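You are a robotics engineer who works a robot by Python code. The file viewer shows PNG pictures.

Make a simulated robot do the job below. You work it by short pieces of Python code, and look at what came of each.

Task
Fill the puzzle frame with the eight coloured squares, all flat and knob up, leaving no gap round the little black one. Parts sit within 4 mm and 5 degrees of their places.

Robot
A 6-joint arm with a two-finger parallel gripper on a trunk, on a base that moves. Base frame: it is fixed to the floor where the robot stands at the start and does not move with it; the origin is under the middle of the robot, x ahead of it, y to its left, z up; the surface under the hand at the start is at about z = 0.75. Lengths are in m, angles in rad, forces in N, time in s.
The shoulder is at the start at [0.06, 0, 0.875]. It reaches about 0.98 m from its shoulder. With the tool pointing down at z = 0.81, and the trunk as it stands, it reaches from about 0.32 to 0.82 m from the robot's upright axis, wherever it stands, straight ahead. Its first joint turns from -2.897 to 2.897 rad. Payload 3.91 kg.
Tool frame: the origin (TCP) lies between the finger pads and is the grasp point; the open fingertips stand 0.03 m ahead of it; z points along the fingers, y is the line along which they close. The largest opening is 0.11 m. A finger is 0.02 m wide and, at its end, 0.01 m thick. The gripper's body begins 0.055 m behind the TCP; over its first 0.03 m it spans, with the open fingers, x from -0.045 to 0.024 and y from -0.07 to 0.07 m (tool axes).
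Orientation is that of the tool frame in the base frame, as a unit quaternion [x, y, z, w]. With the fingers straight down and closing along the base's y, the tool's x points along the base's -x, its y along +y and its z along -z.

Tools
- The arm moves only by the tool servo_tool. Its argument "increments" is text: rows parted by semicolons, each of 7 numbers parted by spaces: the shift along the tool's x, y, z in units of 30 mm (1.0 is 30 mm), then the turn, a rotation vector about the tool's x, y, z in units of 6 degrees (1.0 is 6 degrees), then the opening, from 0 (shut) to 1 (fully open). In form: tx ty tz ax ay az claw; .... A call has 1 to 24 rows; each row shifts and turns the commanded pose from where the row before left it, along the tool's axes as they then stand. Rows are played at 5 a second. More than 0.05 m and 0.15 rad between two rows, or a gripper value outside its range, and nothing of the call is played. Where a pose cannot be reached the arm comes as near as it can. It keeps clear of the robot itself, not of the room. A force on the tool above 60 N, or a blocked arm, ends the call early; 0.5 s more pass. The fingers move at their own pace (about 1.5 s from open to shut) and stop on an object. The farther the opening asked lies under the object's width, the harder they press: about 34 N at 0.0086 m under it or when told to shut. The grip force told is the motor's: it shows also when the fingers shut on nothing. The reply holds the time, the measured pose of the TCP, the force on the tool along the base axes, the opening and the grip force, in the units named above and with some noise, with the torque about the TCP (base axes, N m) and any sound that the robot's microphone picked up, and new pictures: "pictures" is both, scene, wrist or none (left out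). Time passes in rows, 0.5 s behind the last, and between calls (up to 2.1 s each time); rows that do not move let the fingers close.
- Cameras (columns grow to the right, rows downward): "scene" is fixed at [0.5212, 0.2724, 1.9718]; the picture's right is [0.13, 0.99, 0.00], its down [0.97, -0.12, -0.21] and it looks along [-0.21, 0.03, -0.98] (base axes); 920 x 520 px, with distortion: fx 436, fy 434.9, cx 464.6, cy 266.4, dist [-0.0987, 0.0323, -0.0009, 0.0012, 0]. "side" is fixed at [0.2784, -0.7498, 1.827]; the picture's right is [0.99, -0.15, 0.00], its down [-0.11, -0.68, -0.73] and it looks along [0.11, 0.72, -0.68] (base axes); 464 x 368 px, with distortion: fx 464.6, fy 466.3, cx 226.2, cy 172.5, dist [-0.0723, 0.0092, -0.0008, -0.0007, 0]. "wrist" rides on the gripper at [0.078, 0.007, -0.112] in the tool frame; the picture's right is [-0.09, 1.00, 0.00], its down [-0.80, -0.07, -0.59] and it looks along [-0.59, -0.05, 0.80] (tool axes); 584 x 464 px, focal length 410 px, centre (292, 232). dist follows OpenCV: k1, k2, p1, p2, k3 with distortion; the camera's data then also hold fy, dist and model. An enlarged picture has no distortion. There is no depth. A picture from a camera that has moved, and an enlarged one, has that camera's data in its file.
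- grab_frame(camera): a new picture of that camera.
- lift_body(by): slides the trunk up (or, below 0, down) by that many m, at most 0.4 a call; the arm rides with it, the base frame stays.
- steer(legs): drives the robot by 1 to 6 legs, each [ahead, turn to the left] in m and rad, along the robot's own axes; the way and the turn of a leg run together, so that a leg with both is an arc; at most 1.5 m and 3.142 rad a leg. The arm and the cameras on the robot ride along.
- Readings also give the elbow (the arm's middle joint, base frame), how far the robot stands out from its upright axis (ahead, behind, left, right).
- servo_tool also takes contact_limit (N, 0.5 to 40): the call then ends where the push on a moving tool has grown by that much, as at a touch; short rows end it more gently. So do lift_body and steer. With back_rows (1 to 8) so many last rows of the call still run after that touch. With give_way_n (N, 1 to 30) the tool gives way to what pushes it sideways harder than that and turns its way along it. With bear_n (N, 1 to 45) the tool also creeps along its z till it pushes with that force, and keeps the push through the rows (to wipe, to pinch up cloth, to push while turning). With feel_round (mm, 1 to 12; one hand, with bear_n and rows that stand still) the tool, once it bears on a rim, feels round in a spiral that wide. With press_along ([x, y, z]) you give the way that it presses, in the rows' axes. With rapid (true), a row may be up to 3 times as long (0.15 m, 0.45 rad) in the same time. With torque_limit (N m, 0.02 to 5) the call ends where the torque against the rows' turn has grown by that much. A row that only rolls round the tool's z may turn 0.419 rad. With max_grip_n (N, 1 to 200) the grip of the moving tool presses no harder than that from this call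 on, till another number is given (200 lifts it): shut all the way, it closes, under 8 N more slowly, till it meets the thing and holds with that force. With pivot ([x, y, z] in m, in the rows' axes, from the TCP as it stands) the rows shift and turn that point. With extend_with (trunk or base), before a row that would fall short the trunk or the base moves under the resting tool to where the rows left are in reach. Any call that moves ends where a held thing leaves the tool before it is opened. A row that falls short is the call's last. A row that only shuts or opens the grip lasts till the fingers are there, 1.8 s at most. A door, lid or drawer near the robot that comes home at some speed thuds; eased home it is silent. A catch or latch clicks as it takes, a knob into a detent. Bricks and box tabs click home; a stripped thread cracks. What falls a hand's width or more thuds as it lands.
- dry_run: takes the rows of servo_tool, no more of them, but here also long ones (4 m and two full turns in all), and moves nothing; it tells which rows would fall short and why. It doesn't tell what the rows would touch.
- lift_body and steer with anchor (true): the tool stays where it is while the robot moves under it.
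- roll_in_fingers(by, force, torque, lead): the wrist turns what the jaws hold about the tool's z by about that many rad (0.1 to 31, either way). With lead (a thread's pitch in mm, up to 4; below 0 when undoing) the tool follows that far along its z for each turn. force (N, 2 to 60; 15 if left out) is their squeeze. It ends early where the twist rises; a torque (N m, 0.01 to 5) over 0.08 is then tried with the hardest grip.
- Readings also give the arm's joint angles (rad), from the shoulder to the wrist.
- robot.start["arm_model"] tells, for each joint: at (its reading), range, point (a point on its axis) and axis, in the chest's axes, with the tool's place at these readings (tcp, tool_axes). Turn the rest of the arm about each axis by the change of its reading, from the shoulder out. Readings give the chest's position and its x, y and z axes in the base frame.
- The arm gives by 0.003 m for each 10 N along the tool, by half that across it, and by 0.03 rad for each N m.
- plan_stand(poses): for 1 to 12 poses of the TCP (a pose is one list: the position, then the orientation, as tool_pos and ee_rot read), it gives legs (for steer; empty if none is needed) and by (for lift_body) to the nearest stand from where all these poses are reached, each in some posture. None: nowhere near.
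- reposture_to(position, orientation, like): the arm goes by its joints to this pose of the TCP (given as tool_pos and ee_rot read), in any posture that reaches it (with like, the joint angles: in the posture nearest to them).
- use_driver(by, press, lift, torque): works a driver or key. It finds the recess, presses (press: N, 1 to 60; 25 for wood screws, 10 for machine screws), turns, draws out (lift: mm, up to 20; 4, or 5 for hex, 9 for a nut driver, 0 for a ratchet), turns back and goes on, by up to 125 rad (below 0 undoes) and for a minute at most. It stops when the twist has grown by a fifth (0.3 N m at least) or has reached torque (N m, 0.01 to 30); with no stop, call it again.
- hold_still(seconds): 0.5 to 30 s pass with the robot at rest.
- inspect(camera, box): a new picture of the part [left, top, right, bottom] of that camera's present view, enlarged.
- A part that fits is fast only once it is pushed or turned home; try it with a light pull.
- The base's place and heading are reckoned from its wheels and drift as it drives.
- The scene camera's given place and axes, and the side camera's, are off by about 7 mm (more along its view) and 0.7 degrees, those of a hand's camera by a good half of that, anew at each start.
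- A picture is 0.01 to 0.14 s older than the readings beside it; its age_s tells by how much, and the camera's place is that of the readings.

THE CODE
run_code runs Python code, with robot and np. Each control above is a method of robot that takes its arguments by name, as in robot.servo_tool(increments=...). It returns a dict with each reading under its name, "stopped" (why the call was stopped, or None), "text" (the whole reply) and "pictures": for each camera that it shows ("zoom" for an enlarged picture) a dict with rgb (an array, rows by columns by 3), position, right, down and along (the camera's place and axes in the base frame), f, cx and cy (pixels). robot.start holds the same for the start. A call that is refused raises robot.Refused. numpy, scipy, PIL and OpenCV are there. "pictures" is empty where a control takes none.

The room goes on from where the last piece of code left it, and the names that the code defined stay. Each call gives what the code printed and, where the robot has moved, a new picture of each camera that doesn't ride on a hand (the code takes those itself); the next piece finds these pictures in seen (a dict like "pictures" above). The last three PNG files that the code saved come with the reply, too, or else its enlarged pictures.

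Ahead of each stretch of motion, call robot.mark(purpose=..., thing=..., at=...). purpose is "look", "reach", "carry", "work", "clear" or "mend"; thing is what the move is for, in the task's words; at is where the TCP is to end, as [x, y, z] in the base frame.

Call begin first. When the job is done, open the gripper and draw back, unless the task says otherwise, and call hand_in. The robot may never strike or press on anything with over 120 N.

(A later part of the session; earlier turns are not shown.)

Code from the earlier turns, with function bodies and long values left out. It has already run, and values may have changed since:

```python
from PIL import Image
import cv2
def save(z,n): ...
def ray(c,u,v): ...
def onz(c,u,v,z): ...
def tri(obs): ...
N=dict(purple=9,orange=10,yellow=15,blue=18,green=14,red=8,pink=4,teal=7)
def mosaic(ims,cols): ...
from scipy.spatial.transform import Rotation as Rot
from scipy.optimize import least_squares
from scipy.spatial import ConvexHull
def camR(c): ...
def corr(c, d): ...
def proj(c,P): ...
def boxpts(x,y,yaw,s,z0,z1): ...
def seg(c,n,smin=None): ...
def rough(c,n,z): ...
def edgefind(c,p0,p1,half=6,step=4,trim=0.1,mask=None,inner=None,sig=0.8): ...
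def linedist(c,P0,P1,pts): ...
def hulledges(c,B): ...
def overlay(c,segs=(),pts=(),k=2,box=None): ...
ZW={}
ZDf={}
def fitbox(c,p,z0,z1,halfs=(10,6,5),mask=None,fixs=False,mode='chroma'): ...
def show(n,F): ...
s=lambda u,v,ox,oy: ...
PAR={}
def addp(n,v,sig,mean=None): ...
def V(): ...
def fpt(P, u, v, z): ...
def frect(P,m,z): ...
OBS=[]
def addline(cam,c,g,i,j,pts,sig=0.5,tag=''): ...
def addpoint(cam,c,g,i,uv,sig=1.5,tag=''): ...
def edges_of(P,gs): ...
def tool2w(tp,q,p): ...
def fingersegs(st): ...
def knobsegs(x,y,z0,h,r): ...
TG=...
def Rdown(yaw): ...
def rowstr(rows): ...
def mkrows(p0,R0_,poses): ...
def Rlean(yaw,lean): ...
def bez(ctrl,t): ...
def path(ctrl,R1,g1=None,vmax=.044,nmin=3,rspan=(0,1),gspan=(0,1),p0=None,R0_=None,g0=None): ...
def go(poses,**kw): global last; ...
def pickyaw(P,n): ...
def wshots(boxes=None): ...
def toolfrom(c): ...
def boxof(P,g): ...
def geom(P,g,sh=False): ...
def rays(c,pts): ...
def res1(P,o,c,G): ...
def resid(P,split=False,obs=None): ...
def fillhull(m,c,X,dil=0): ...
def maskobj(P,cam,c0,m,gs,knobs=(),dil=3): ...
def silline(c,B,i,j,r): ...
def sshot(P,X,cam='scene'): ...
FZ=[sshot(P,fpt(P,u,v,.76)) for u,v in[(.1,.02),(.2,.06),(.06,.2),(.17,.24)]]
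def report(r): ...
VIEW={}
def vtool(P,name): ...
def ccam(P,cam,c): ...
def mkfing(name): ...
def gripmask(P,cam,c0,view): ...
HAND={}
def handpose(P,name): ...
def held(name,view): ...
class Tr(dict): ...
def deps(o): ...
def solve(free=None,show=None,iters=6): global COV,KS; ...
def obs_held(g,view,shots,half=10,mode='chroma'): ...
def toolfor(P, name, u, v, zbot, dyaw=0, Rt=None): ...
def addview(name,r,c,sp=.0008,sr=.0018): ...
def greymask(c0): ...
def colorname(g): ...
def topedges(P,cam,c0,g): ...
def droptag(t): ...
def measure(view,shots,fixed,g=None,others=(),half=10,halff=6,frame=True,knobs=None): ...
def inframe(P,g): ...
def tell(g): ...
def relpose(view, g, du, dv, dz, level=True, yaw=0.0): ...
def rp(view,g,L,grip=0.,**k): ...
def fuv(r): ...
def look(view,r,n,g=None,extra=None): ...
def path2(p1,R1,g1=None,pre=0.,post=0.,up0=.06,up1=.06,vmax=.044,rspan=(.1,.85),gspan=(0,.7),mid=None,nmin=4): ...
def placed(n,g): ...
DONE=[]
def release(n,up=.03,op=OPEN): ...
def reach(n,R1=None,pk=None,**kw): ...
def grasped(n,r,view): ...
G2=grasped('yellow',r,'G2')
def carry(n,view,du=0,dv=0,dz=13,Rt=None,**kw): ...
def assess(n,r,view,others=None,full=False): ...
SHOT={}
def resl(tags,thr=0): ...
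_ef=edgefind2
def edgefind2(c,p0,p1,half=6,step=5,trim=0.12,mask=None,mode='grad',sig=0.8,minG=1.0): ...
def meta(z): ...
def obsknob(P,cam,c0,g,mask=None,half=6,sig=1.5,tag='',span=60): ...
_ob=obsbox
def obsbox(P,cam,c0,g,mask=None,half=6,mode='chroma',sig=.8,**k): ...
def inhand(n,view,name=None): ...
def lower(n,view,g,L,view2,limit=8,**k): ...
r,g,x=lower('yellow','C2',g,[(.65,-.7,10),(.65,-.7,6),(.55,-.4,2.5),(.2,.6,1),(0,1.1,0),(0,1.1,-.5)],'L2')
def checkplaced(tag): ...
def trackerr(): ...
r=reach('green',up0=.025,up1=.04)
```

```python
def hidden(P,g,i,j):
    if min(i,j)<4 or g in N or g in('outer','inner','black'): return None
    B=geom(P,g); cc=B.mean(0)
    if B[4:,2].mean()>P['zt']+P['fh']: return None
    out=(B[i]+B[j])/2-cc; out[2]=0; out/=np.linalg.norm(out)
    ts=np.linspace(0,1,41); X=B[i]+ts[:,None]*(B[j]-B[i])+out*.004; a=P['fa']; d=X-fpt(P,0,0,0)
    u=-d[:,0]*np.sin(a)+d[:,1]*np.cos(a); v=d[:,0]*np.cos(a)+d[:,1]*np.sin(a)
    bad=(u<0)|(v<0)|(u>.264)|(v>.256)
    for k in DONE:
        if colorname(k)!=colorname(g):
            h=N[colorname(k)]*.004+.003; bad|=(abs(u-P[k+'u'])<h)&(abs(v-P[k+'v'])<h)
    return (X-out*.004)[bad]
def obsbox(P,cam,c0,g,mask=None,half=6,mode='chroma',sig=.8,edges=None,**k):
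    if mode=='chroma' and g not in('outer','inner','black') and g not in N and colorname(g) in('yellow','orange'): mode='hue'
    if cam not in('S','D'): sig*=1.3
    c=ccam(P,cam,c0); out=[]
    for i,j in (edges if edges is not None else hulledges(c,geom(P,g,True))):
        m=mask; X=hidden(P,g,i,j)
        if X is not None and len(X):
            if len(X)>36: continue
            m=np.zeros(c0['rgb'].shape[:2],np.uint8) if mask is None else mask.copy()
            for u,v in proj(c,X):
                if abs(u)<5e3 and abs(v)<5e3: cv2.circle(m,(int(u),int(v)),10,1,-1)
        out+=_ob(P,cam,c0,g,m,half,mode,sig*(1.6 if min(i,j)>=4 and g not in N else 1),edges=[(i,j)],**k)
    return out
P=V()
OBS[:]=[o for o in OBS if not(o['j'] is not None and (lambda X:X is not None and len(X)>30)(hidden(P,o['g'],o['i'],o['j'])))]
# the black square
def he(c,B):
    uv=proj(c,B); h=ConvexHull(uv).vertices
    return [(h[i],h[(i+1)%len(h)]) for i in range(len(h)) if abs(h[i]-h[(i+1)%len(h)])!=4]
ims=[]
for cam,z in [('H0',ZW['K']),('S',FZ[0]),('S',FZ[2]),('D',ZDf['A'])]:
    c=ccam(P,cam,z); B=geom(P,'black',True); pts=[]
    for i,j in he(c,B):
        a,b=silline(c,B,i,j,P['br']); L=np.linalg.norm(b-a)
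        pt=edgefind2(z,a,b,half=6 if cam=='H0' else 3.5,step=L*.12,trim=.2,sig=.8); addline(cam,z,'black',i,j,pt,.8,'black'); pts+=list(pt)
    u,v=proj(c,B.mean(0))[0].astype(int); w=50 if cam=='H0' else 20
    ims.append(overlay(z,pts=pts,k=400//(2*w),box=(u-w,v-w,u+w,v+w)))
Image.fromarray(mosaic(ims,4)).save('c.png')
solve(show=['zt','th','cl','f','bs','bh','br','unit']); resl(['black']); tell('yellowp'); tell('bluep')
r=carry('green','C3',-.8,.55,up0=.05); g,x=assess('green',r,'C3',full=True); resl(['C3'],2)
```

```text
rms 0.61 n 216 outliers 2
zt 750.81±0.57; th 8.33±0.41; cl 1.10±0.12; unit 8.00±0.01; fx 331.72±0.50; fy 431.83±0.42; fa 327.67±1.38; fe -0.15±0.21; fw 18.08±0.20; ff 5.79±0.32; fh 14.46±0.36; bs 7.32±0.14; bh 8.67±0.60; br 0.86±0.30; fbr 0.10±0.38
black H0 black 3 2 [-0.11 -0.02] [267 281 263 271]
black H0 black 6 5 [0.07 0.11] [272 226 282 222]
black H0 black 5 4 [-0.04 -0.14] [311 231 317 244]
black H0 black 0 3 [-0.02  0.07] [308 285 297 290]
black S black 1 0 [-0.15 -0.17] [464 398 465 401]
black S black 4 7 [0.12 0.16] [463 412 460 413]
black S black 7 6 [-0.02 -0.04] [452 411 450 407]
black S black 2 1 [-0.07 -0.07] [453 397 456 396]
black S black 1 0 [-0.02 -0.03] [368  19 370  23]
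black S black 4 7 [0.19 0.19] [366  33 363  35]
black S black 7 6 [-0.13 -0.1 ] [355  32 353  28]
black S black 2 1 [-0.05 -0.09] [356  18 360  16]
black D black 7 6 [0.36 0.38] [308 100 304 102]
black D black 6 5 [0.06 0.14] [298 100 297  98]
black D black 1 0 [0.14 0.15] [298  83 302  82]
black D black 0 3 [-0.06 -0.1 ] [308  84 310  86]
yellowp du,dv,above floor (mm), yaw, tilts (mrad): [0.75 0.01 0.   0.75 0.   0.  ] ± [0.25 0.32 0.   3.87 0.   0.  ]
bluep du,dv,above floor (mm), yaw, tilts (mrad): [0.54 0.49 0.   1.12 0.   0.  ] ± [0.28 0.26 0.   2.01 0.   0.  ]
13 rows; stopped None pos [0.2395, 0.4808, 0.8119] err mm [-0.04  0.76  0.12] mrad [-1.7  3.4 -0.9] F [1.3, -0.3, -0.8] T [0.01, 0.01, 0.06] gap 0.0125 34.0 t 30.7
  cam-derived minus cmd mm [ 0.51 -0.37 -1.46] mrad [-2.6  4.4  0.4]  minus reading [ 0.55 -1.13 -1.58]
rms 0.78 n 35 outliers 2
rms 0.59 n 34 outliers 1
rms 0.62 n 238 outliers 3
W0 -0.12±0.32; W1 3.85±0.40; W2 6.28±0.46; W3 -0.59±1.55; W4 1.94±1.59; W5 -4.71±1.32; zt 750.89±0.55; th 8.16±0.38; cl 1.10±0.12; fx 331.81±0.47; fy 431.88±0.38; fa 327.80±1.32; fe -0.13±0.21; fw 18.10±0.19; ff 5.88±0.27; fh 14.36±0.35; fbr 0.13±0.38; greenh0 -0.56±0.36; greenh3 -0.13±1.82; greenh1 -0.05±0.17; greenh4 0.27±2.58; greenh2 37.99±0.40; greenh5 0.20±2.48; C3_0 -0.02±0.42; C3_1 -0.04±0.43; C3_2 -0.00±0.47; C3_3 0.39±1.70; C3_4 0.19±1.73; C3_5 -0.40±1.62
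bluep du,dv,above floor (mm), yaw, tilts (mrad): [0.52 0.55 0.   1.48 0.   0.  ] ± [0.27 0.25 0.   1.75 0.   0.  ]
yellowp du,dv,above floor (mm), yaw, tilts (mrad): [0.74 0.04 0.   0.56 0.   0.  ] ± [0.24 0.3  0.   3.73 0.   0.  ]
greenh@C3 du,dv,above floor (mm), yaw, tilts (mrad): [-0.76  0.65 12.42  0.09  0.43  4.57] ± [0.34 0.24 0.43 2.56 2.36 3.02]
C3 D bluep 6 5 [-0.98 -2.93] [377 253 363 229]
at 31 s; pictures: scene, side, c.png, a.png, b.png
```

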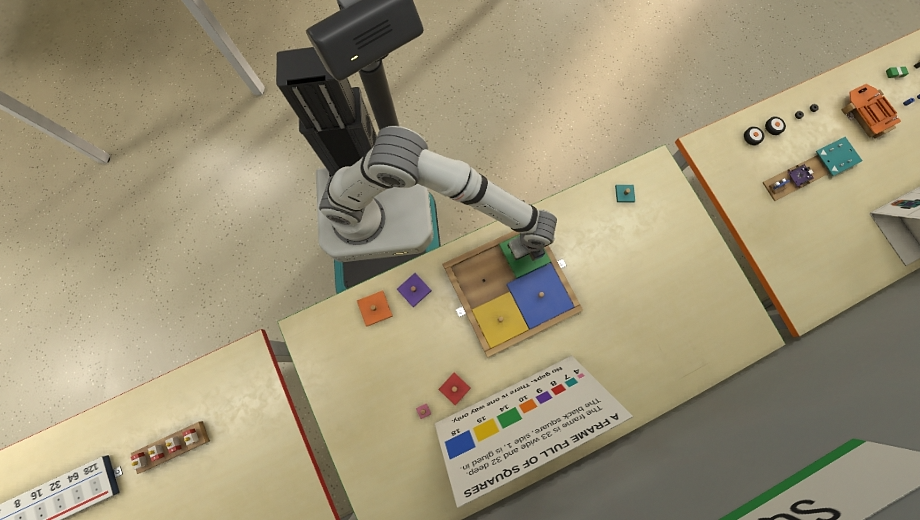

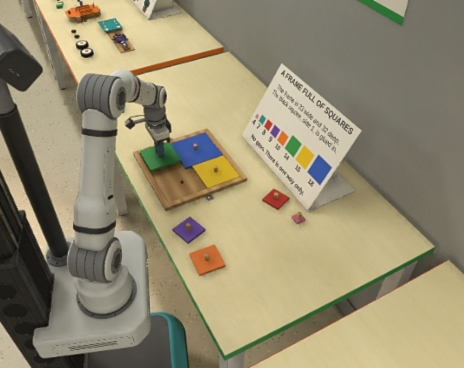

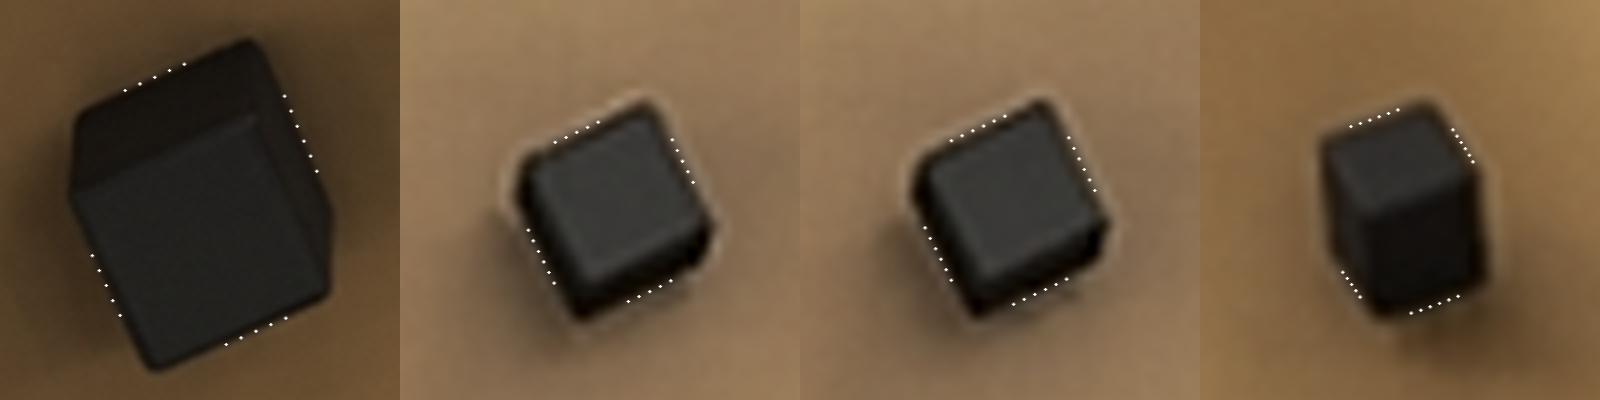

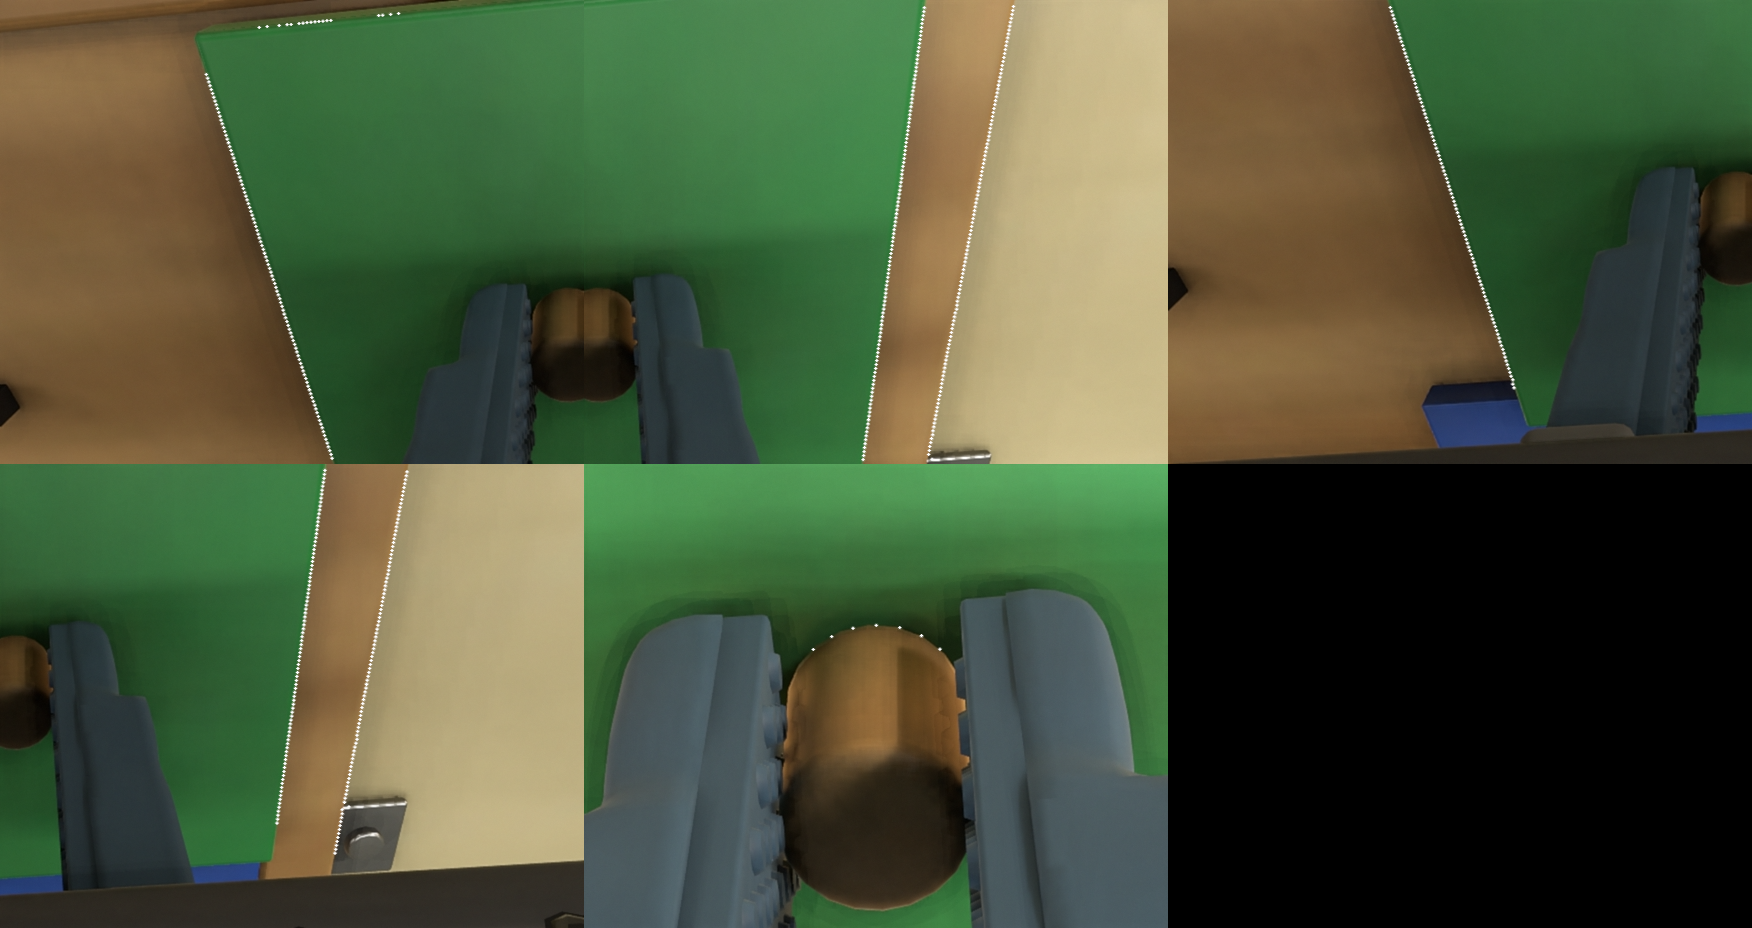

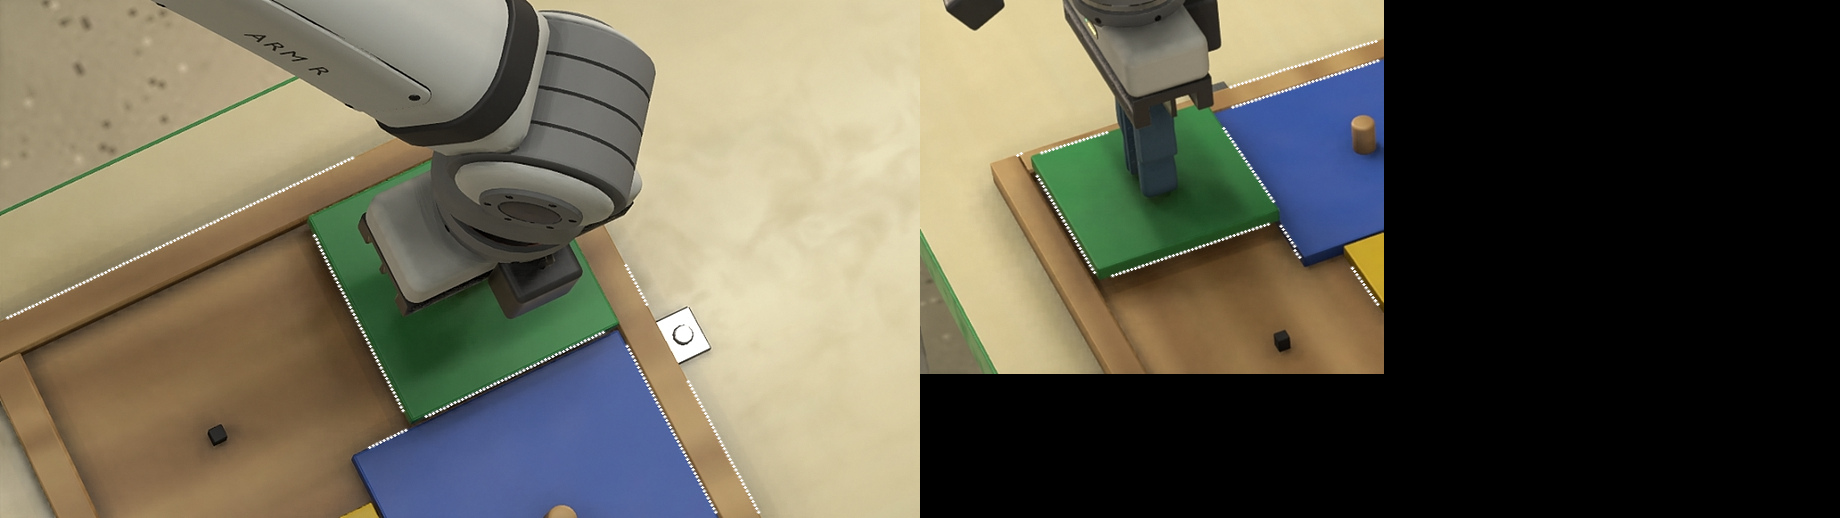

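```python
r,g,x=lower('green','C3',g,[(-.7,.6,9.5),(-.6,.6,6),(-.3,.55,2.5),(.7,.3,1),(1.2,.1,-.2),(1.2,.1,-.8)],'L3')
```

```text
6 rows; stopped None pos [0.2384, 0.4809, 0.7982] err mm [ 0.02 -0.82 -0.35] mrad [-4.   5.1 -0.8] F [-0.5, -2.8, 0.4] T [0.01, 0.01, 0.03] gap 0.0125 33.8 t 32.2
  cam-derived minus cmd mm [ 1.99 -1.04  1.12] mrad [-2.8  2.3  1. ]  minus reading [ 1.97 -0.21  1.48]
  force u,v,z -2.5 -1.4 0.4
rms 0.47 n 48 outliers 1
rms 0.47 n 48 outliers 1
rms 0.47 n 48 outliers 1
greenh0 -0.52±0.07; greenh3 -0.15±1.69; greenh1 -0.04±0.05; greenh4 0.24±2.38; greenh2 37.89±0.12; greenh5 -0.02±1.66; L3_0 0.19±0.28; L3_1 0.30±0.29; L3_2 0.36±0.40; L3_3 0.13±1.71; L3_4 0.04±1.73; L3_5 -0.05±1.63
bluep du,dv,above floor (mm), yaw, tilts (mrad): [0.51 0.55 0.   1.48 0.   0.  ] ± [0.09 0.09 0.   1.55 0.   0.  ]
yellowp du,dv,above floor (mm), yaw, tilts (mrad): [0.74 0.05 0.   0.46 0.   0.  ] ± [0.2  0.17 0.   3.59 0.   0.  ]
greenh@L3 du,dv,above floor (mm), yaw, tilts (mrad): [0.4  0.66 0.48 0.48 1.92 4.25] ± [0.23 0.3  0.39 2.26 2.29 2.89]
at 32 s; pictures: scene, side, a.png, b.png
```

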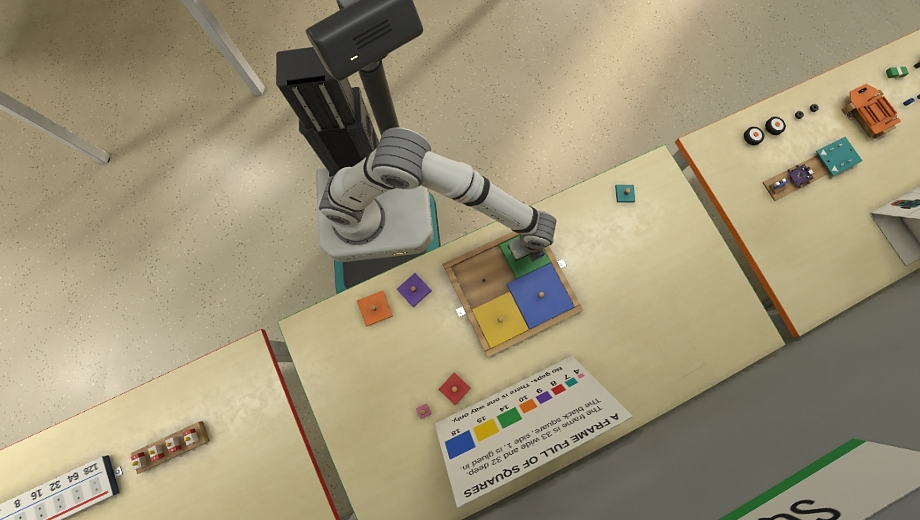

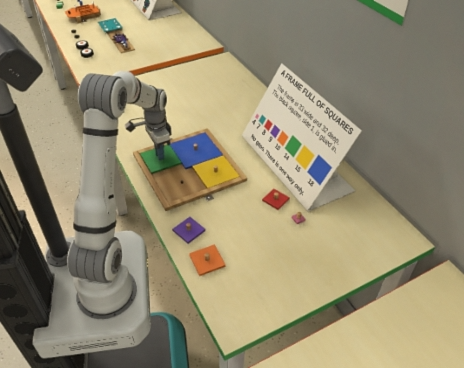

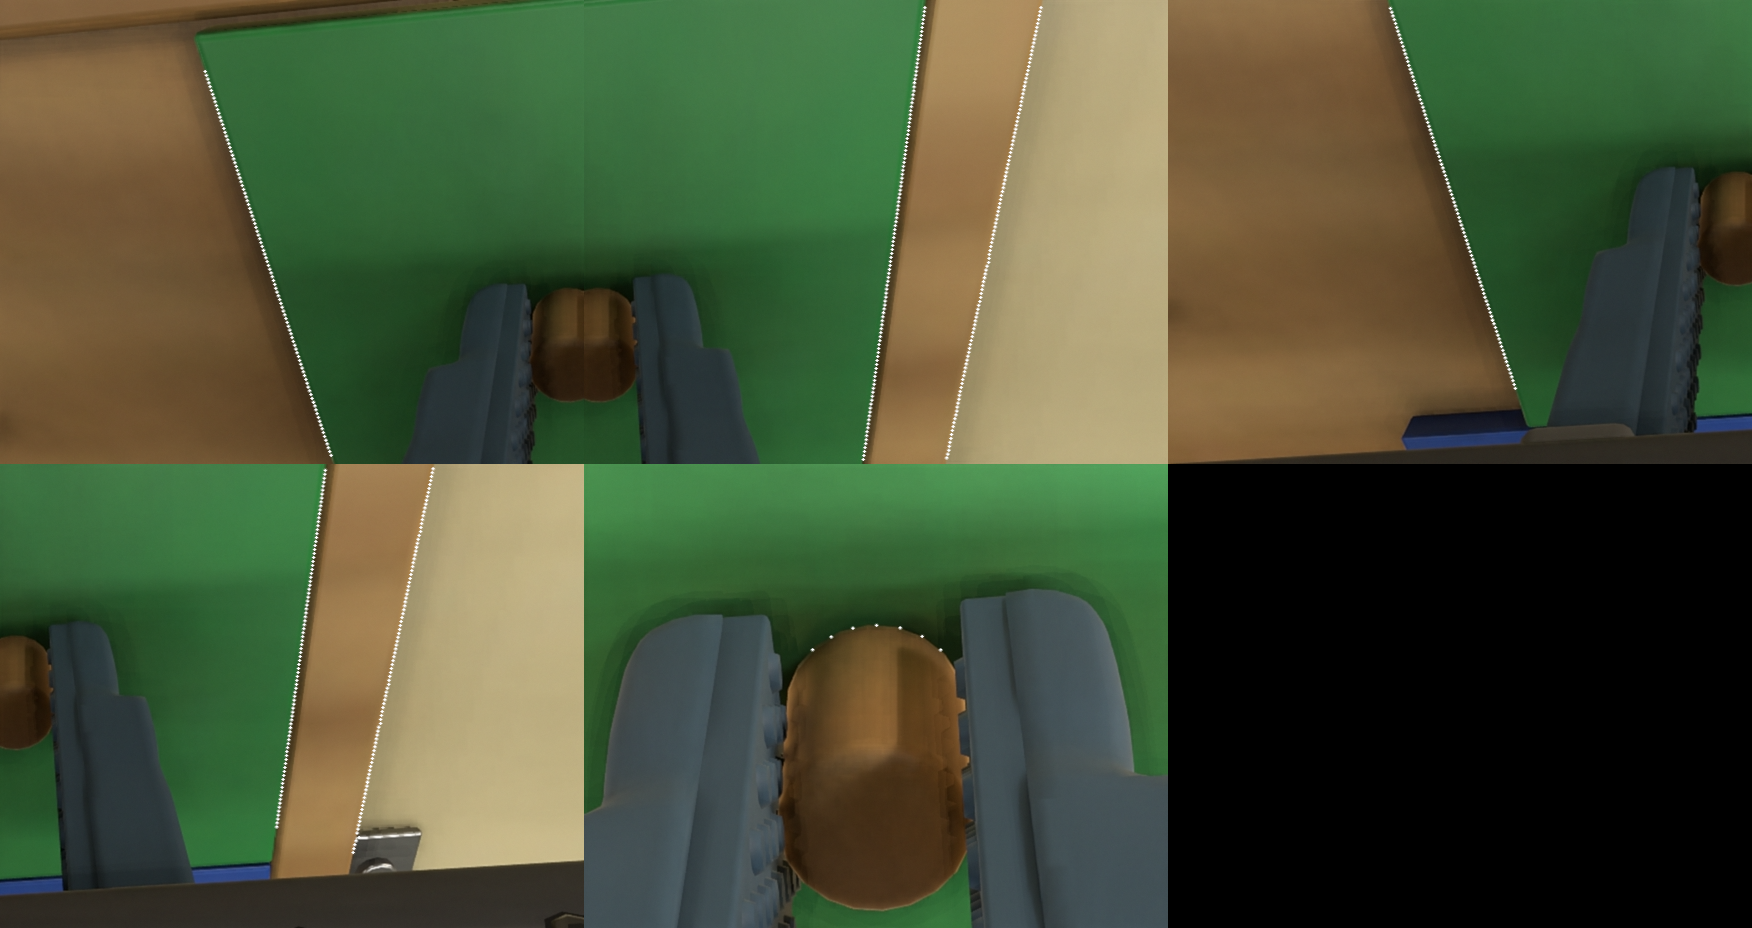

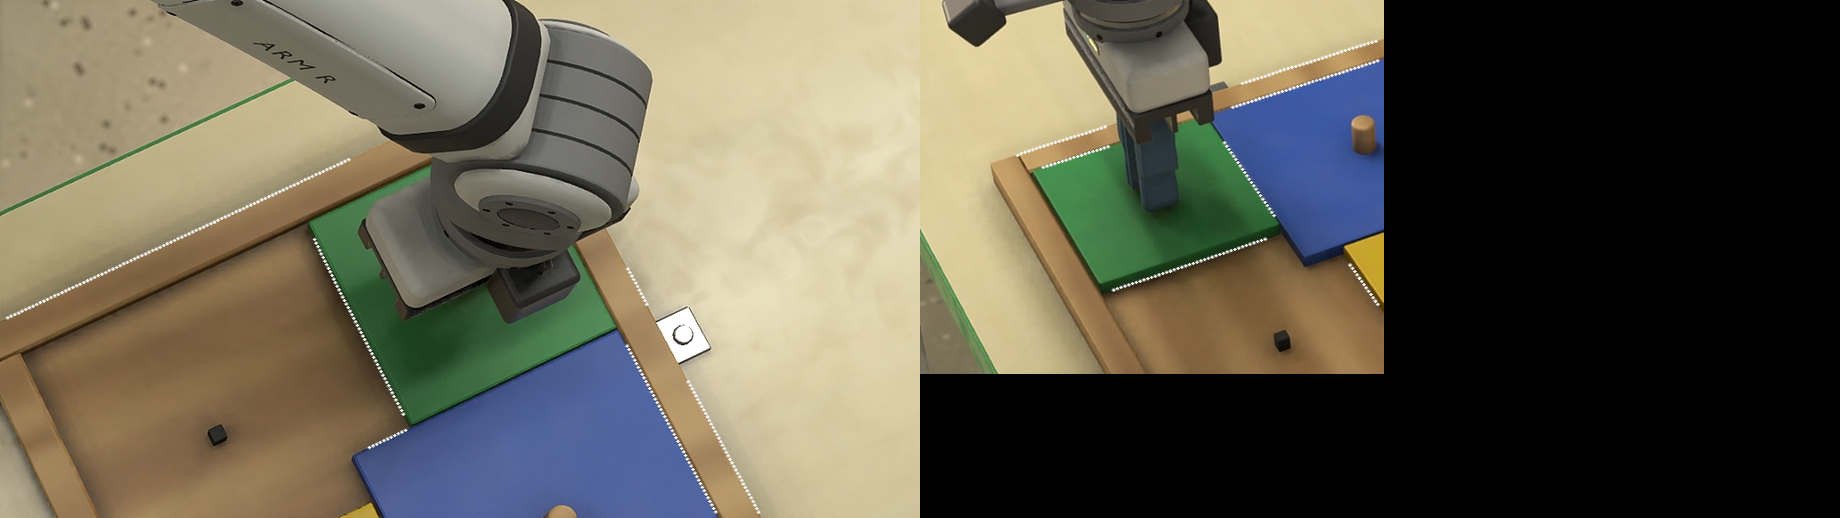

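```python
def topfit(k,P=None):
    P=P or V(); cc,R,sd,th=boxof(P,k); z=sshot(P,cc); c=ccam(P,'S',z); zt=cc[2]+th/2-.0003
    m=maskobj(P,'S',z,greymask(z),[],[d for d in DONE if d!=k]); need=seg(z,colorname(k),smin=dict(orange=150,yellow=150,pink=60).get(colorname(k),80))
    p=np.array([cc[0],cc[1],P['fa']+P[k+'a'],sd-.0004])
    for half in(3,2.5,2):
        B=boxpts(*p,zt,zt); uv=proj(c,B); E=[]
        for i in range(4):
            j=(i+1)%4; pt=edgefind2(z,uv[i],uv[j],half=half,mask=m,step=3,trim=.12,sig=.7,minG=.5)
            if len(pt):
                d=uv[:4].mean(0)-(uv[i]+uv[j])/2; q=np.round(pt+5*d/np.linalg.norm(d)).astype(int); pt=pt[need[q[:,1].clip(0,517),q[:,0].clip(0,919)]>0]
            if len(pt)>3: E.append((i,j,pt))
        def res(q):
            B=boxpts(*q,zt,zt); return np.concatenate([linedist(c,B[i],B[j],pt) for i,j,pt in E]+[[(q[3]-sd+.0004)*2000]])
        p=least_squares(res,p,loss='soft_l1',f_scale=.3,x_scale=[1e-3,1e-3,1e-2,1e-3]).x
    a=P['fa']; d=p[:2]-fpt(P,0,0,0)[:2]; u=-d[0]*np.sin(a)+d[1]*np.cos(a); v=d[0]*np.cos(a)+d[1]*np.sin(a); n=colorname(k)
    print(k,'du,dv',round((u-TG[n][0]*P['unit'])*1000,2),round((v-TG[n][1]*P['unit'])*1000,2),'yaw mrad',round((p[2]-a)*1000,1),'size-nominal',round((p[3]-N[n]*P['unit'])*1000,2),[len(e[2]) for e in E])
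    return (u,v,p[2]-a),len(E),overlay(z,pts=np.vstack([e[2] for e in E]),k=1)
def checkplaced(ks=None):
    ims=[]
    for k in ks or DONE:
        x,ne,im=topfit(k); ims.append(im)
        if ne==4:
            OBS[:]=[o for o in OBS if not(o['g']==k and o['tag'] in('p2','bp'))]
            addp(k+'u',x[0],.00015);addp(k+'v',x[1],.00015);addp(k+'a',x[2],.002)
    Image.fromarray(mosaic([i[:,200:720] for i in ims],3)).save('b.png')
placed('green',g); release('green')
r=reach('purple',up0=.025,up1=.04); G4=grasped('purple',r,'G4')
PAR['yellowpu'][0]=.06-.0004; PAR['yellowpv'][0]=24.5*.008+.0005
checkplaced(); trackerr()
```

```text
4 rows; stopped None pos [0.2374, 0.482, 0.829] err mm [-0.98  0.28  0.45] mrad [-3.6  3.1  1.1] F [-0.4, 0.2, 0.3] T [-0.01, 0.01, 0.01] gap 0.0328 0.1 t 33.8
13 rows; stopped None pos [0.3068, 0.1532, 0.7923] err mm [ 0.54 -1.13 -0.2 ] mrad [-3.1  3.2 -4.9] F [-0.1, 0.0, -0.5] T [0.02, 0.0, 0.0] gap 0.0124 33.7 t 37.2
  cam-derived minus cmd mm [-0.35  2.05  0.69] mrad [-1.4  3.7 -5.8]  minus reading [-0.89  3.19  0.89]
rms 0.26 n 7 outliers 0
rms 0.26 n 7 outliers 0
purpleh0 0.01±0.18; purpleh3 -0.04±1.99; purpleh1 -0.12±0.10; purpleh4 1.38±2.74; purpleh2 38.25±0.31; purpleh5 -0.57±5.48
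bluep du,dv 0.34 0.47 yaw mrad 0.4 size-nominal -1.69 [77, 74, 78, 76]
yellowp du,dv -0.18 0.34 yaw mrad 0.8 size-nominal -1.61 [65, 64, 66, 65]
greenp du,dv 0.31 0.93 yaw mrad 0.6 size-nominal -1.69 [58, 57, 58, 58]
C1 u,v,z [-0.2  -0.2  -0.33] rot [-2.6 -2.9  2.7]
D1 u,v,z [-0.85 -0.45  1.  ] rot [-1.8  2.5 -0.6]
C2 u,v,z [ 0.07  1.   -0.4 ] rot [ 2.8  4.2 -3.3]
L2 u,v,z [0.08 0.44 0.77] rot [ 0.5  5.6 -2.2]
C3 u,v,z [ 0.05  0.18 -0.52] rot [-0.4  4.6 -0.5]
L3 u,v,z [-0.71  0.78  0.66] rot [-1.9  4.3  0.2]
at 37 s; pictures: scene, side, a.png, b.png
```

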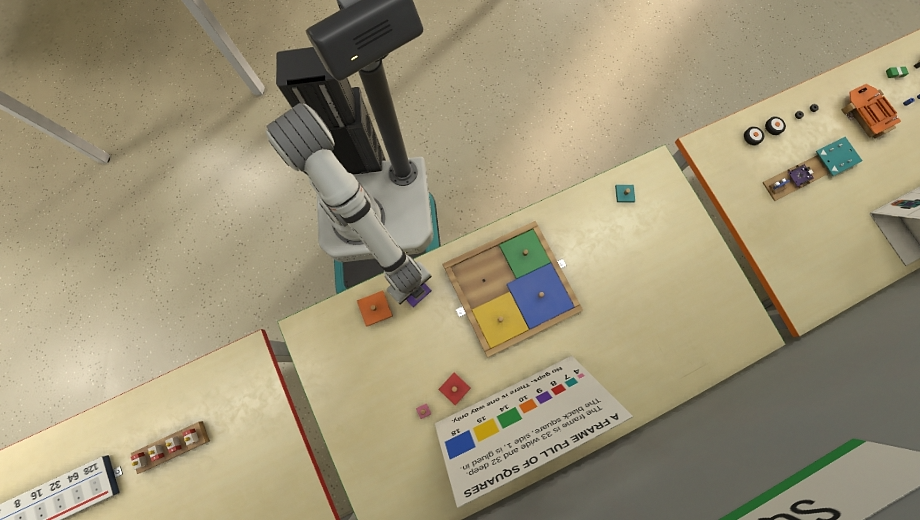

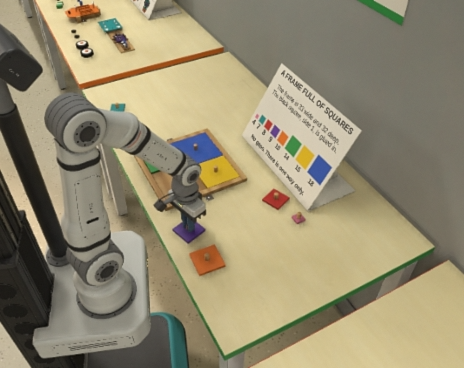

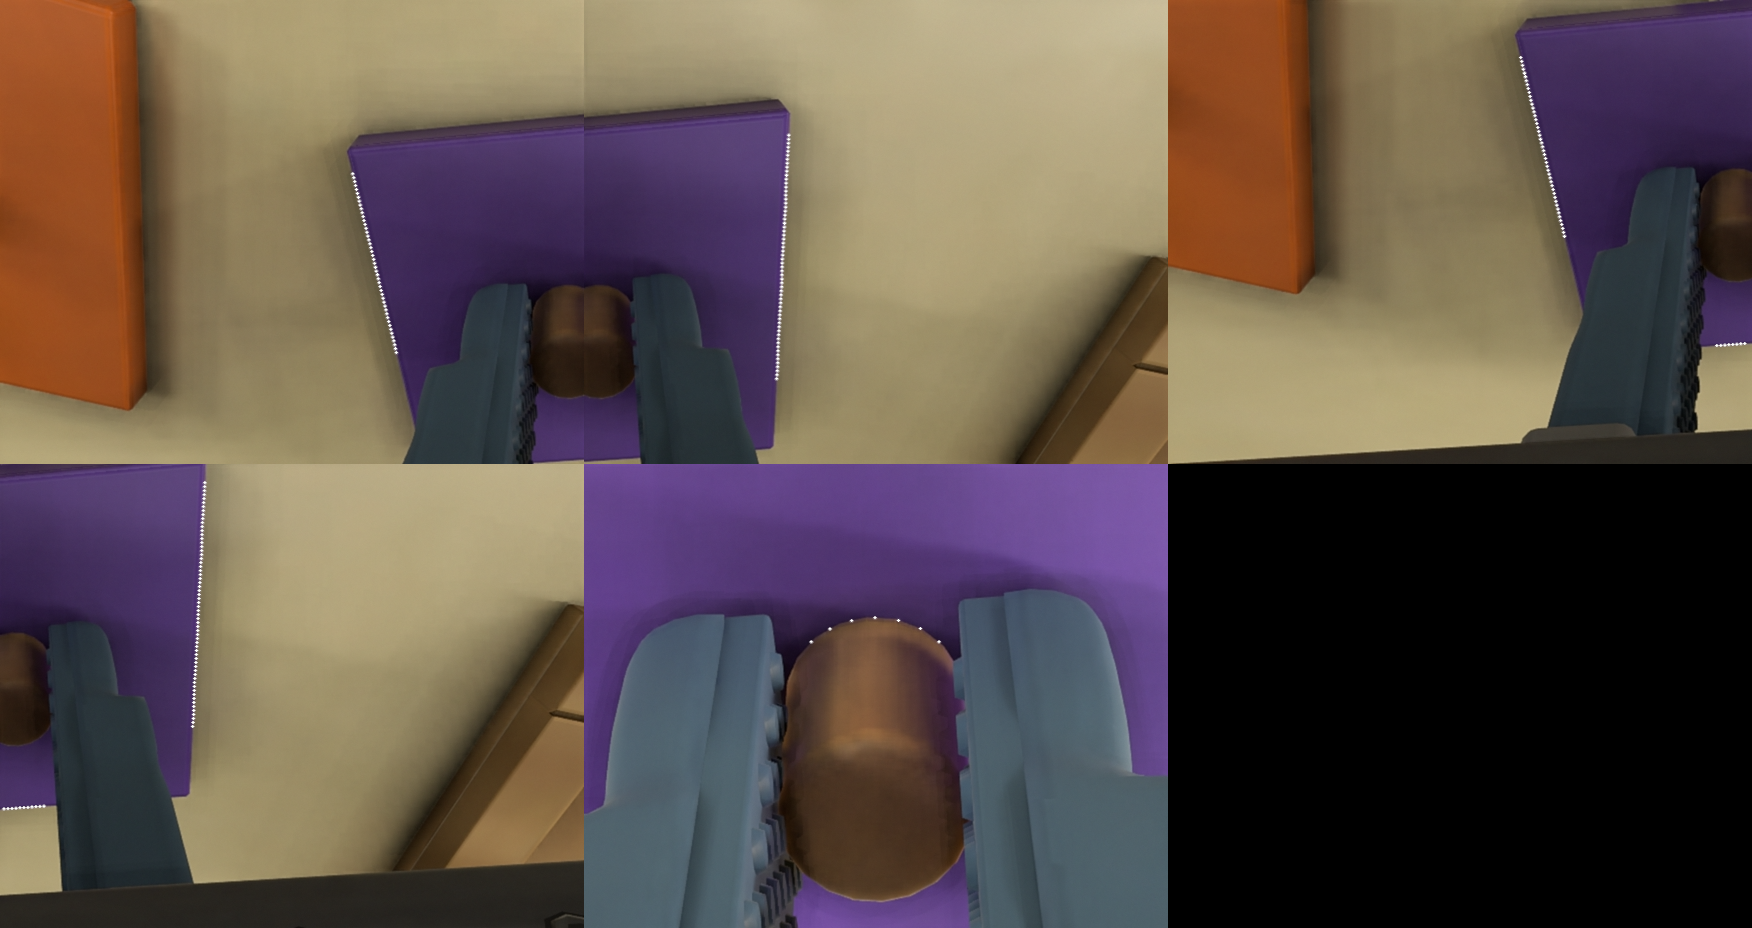

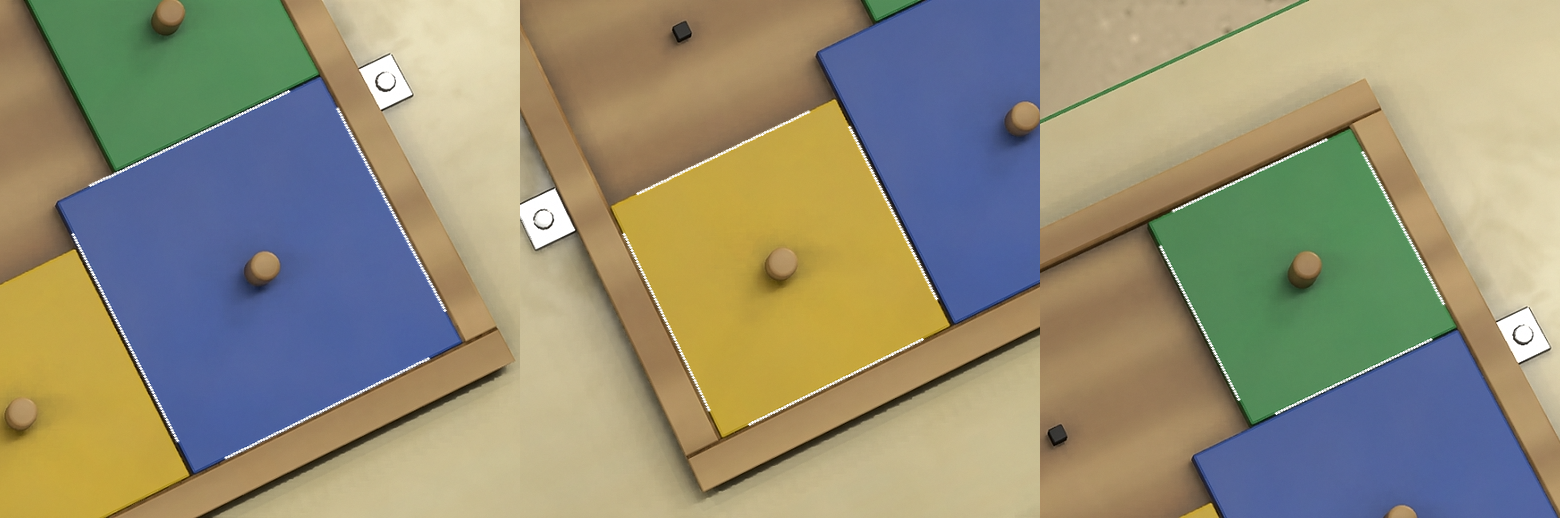

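```python
r=carry('purple','C4',.8,.0,dz=12.5,up0=.025,up1=.025,vmax=.03); g,x=assess('purple',r,'C4',full=True); resl(['C4'],1.5)
P=V(); S=edges_of(P,['outer','inner','black',g])
Image.fromarray(overlay(ccam(P,'C4',SHOT['C4'][0][0]),S,k=3,box=(60,0,520,300))).save('c.png')
```

```text
10 rows; stopped None pos [0.276, 0.3123, 0.8119] err mm [0.59 0.1  0.31] mrad [-0.5  3.3 -1.5] F [0.1, 0.5, -0.3] T [-0.02, 0.04, 0.03] gap 0.0124 33.3 t 39.6
  cam-derived minus cmd mm [ 1.56  1.12 -0.75] mrad [-0.7  5.7  1.2]  minus reading [ 0.97  1.02 -1.06]
rms 0.69 n 45 outliers 1
rms 0.7 n 45 outliers 1
rms 0.61 n 283 outliers 3
W0 -0.24±0.31; W1 3.92±0.39; W2 6.25±0.41; W3 -0.30±1.49; W4 2.67±1.54; W5 -4.88±1.27; zt 750.79±0.50; th 8.33±0.37; cl 1.01±0.11; fx 331.63±0.43; fy 431.83±0.34; fa 328.12±1.25; fe -0.08±0.20; fw 18.15±0.19; ff 6.15±0.24; fh 14.43±0.34; fbr 0.22±0.37; purpleh0 0.17±0.36; purpleh3 0.12±1.94; purpleh1 -0.10±0.17; purpleh4 1.80±2.63; purpleh2 38.05±0.41; purpleh5 0.40±3.84; C4_0 -0.11±0.36; C4_1 0.01±0.35; C4_2 -0.20±0.38; C4_3 0.04±1.76; C4_4 0.58±1.76; C4_5 1.09±1.68
bluep du,dv,above floor (mm), yaw, tilts (mrad): [ 0.42  0.59 -0.    1.34  0.    0.  ] ± [0.11 0.1  0.   1.3  0.   0.  ]
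yellowp du,dv,above floor (mm), yaw, tilts (mrad): [ 0.11  0.29 -0.    0.17  0.    0.  ] ± [0.13 0.12 0.   1.78 0.   0.  ]
greenp du,dv,above floor (mm), yaw, tilts (mrad): [ 0.44  0.91 -0.    0.98  0.    0.  ] ± [0.13 0.13 0.   1.85 0.   0.  ]
purpleh@C4 du,dv,above floor (mm), yaw, tilts (mrad): [ 1.05  0.59 12.06  1.86 -1.33  5.61] ± [0.19 0.22 0.3  3.94 2.58 3.13]
C4 S yellowp 1 0 [0.86 0.95] [733 413 774 493]
C4 S greenp 7 6 [-1.27 -1.49] [736 268 692 184]
at 40 s; pictures: scene, side, a.png, b.png, c.png
```

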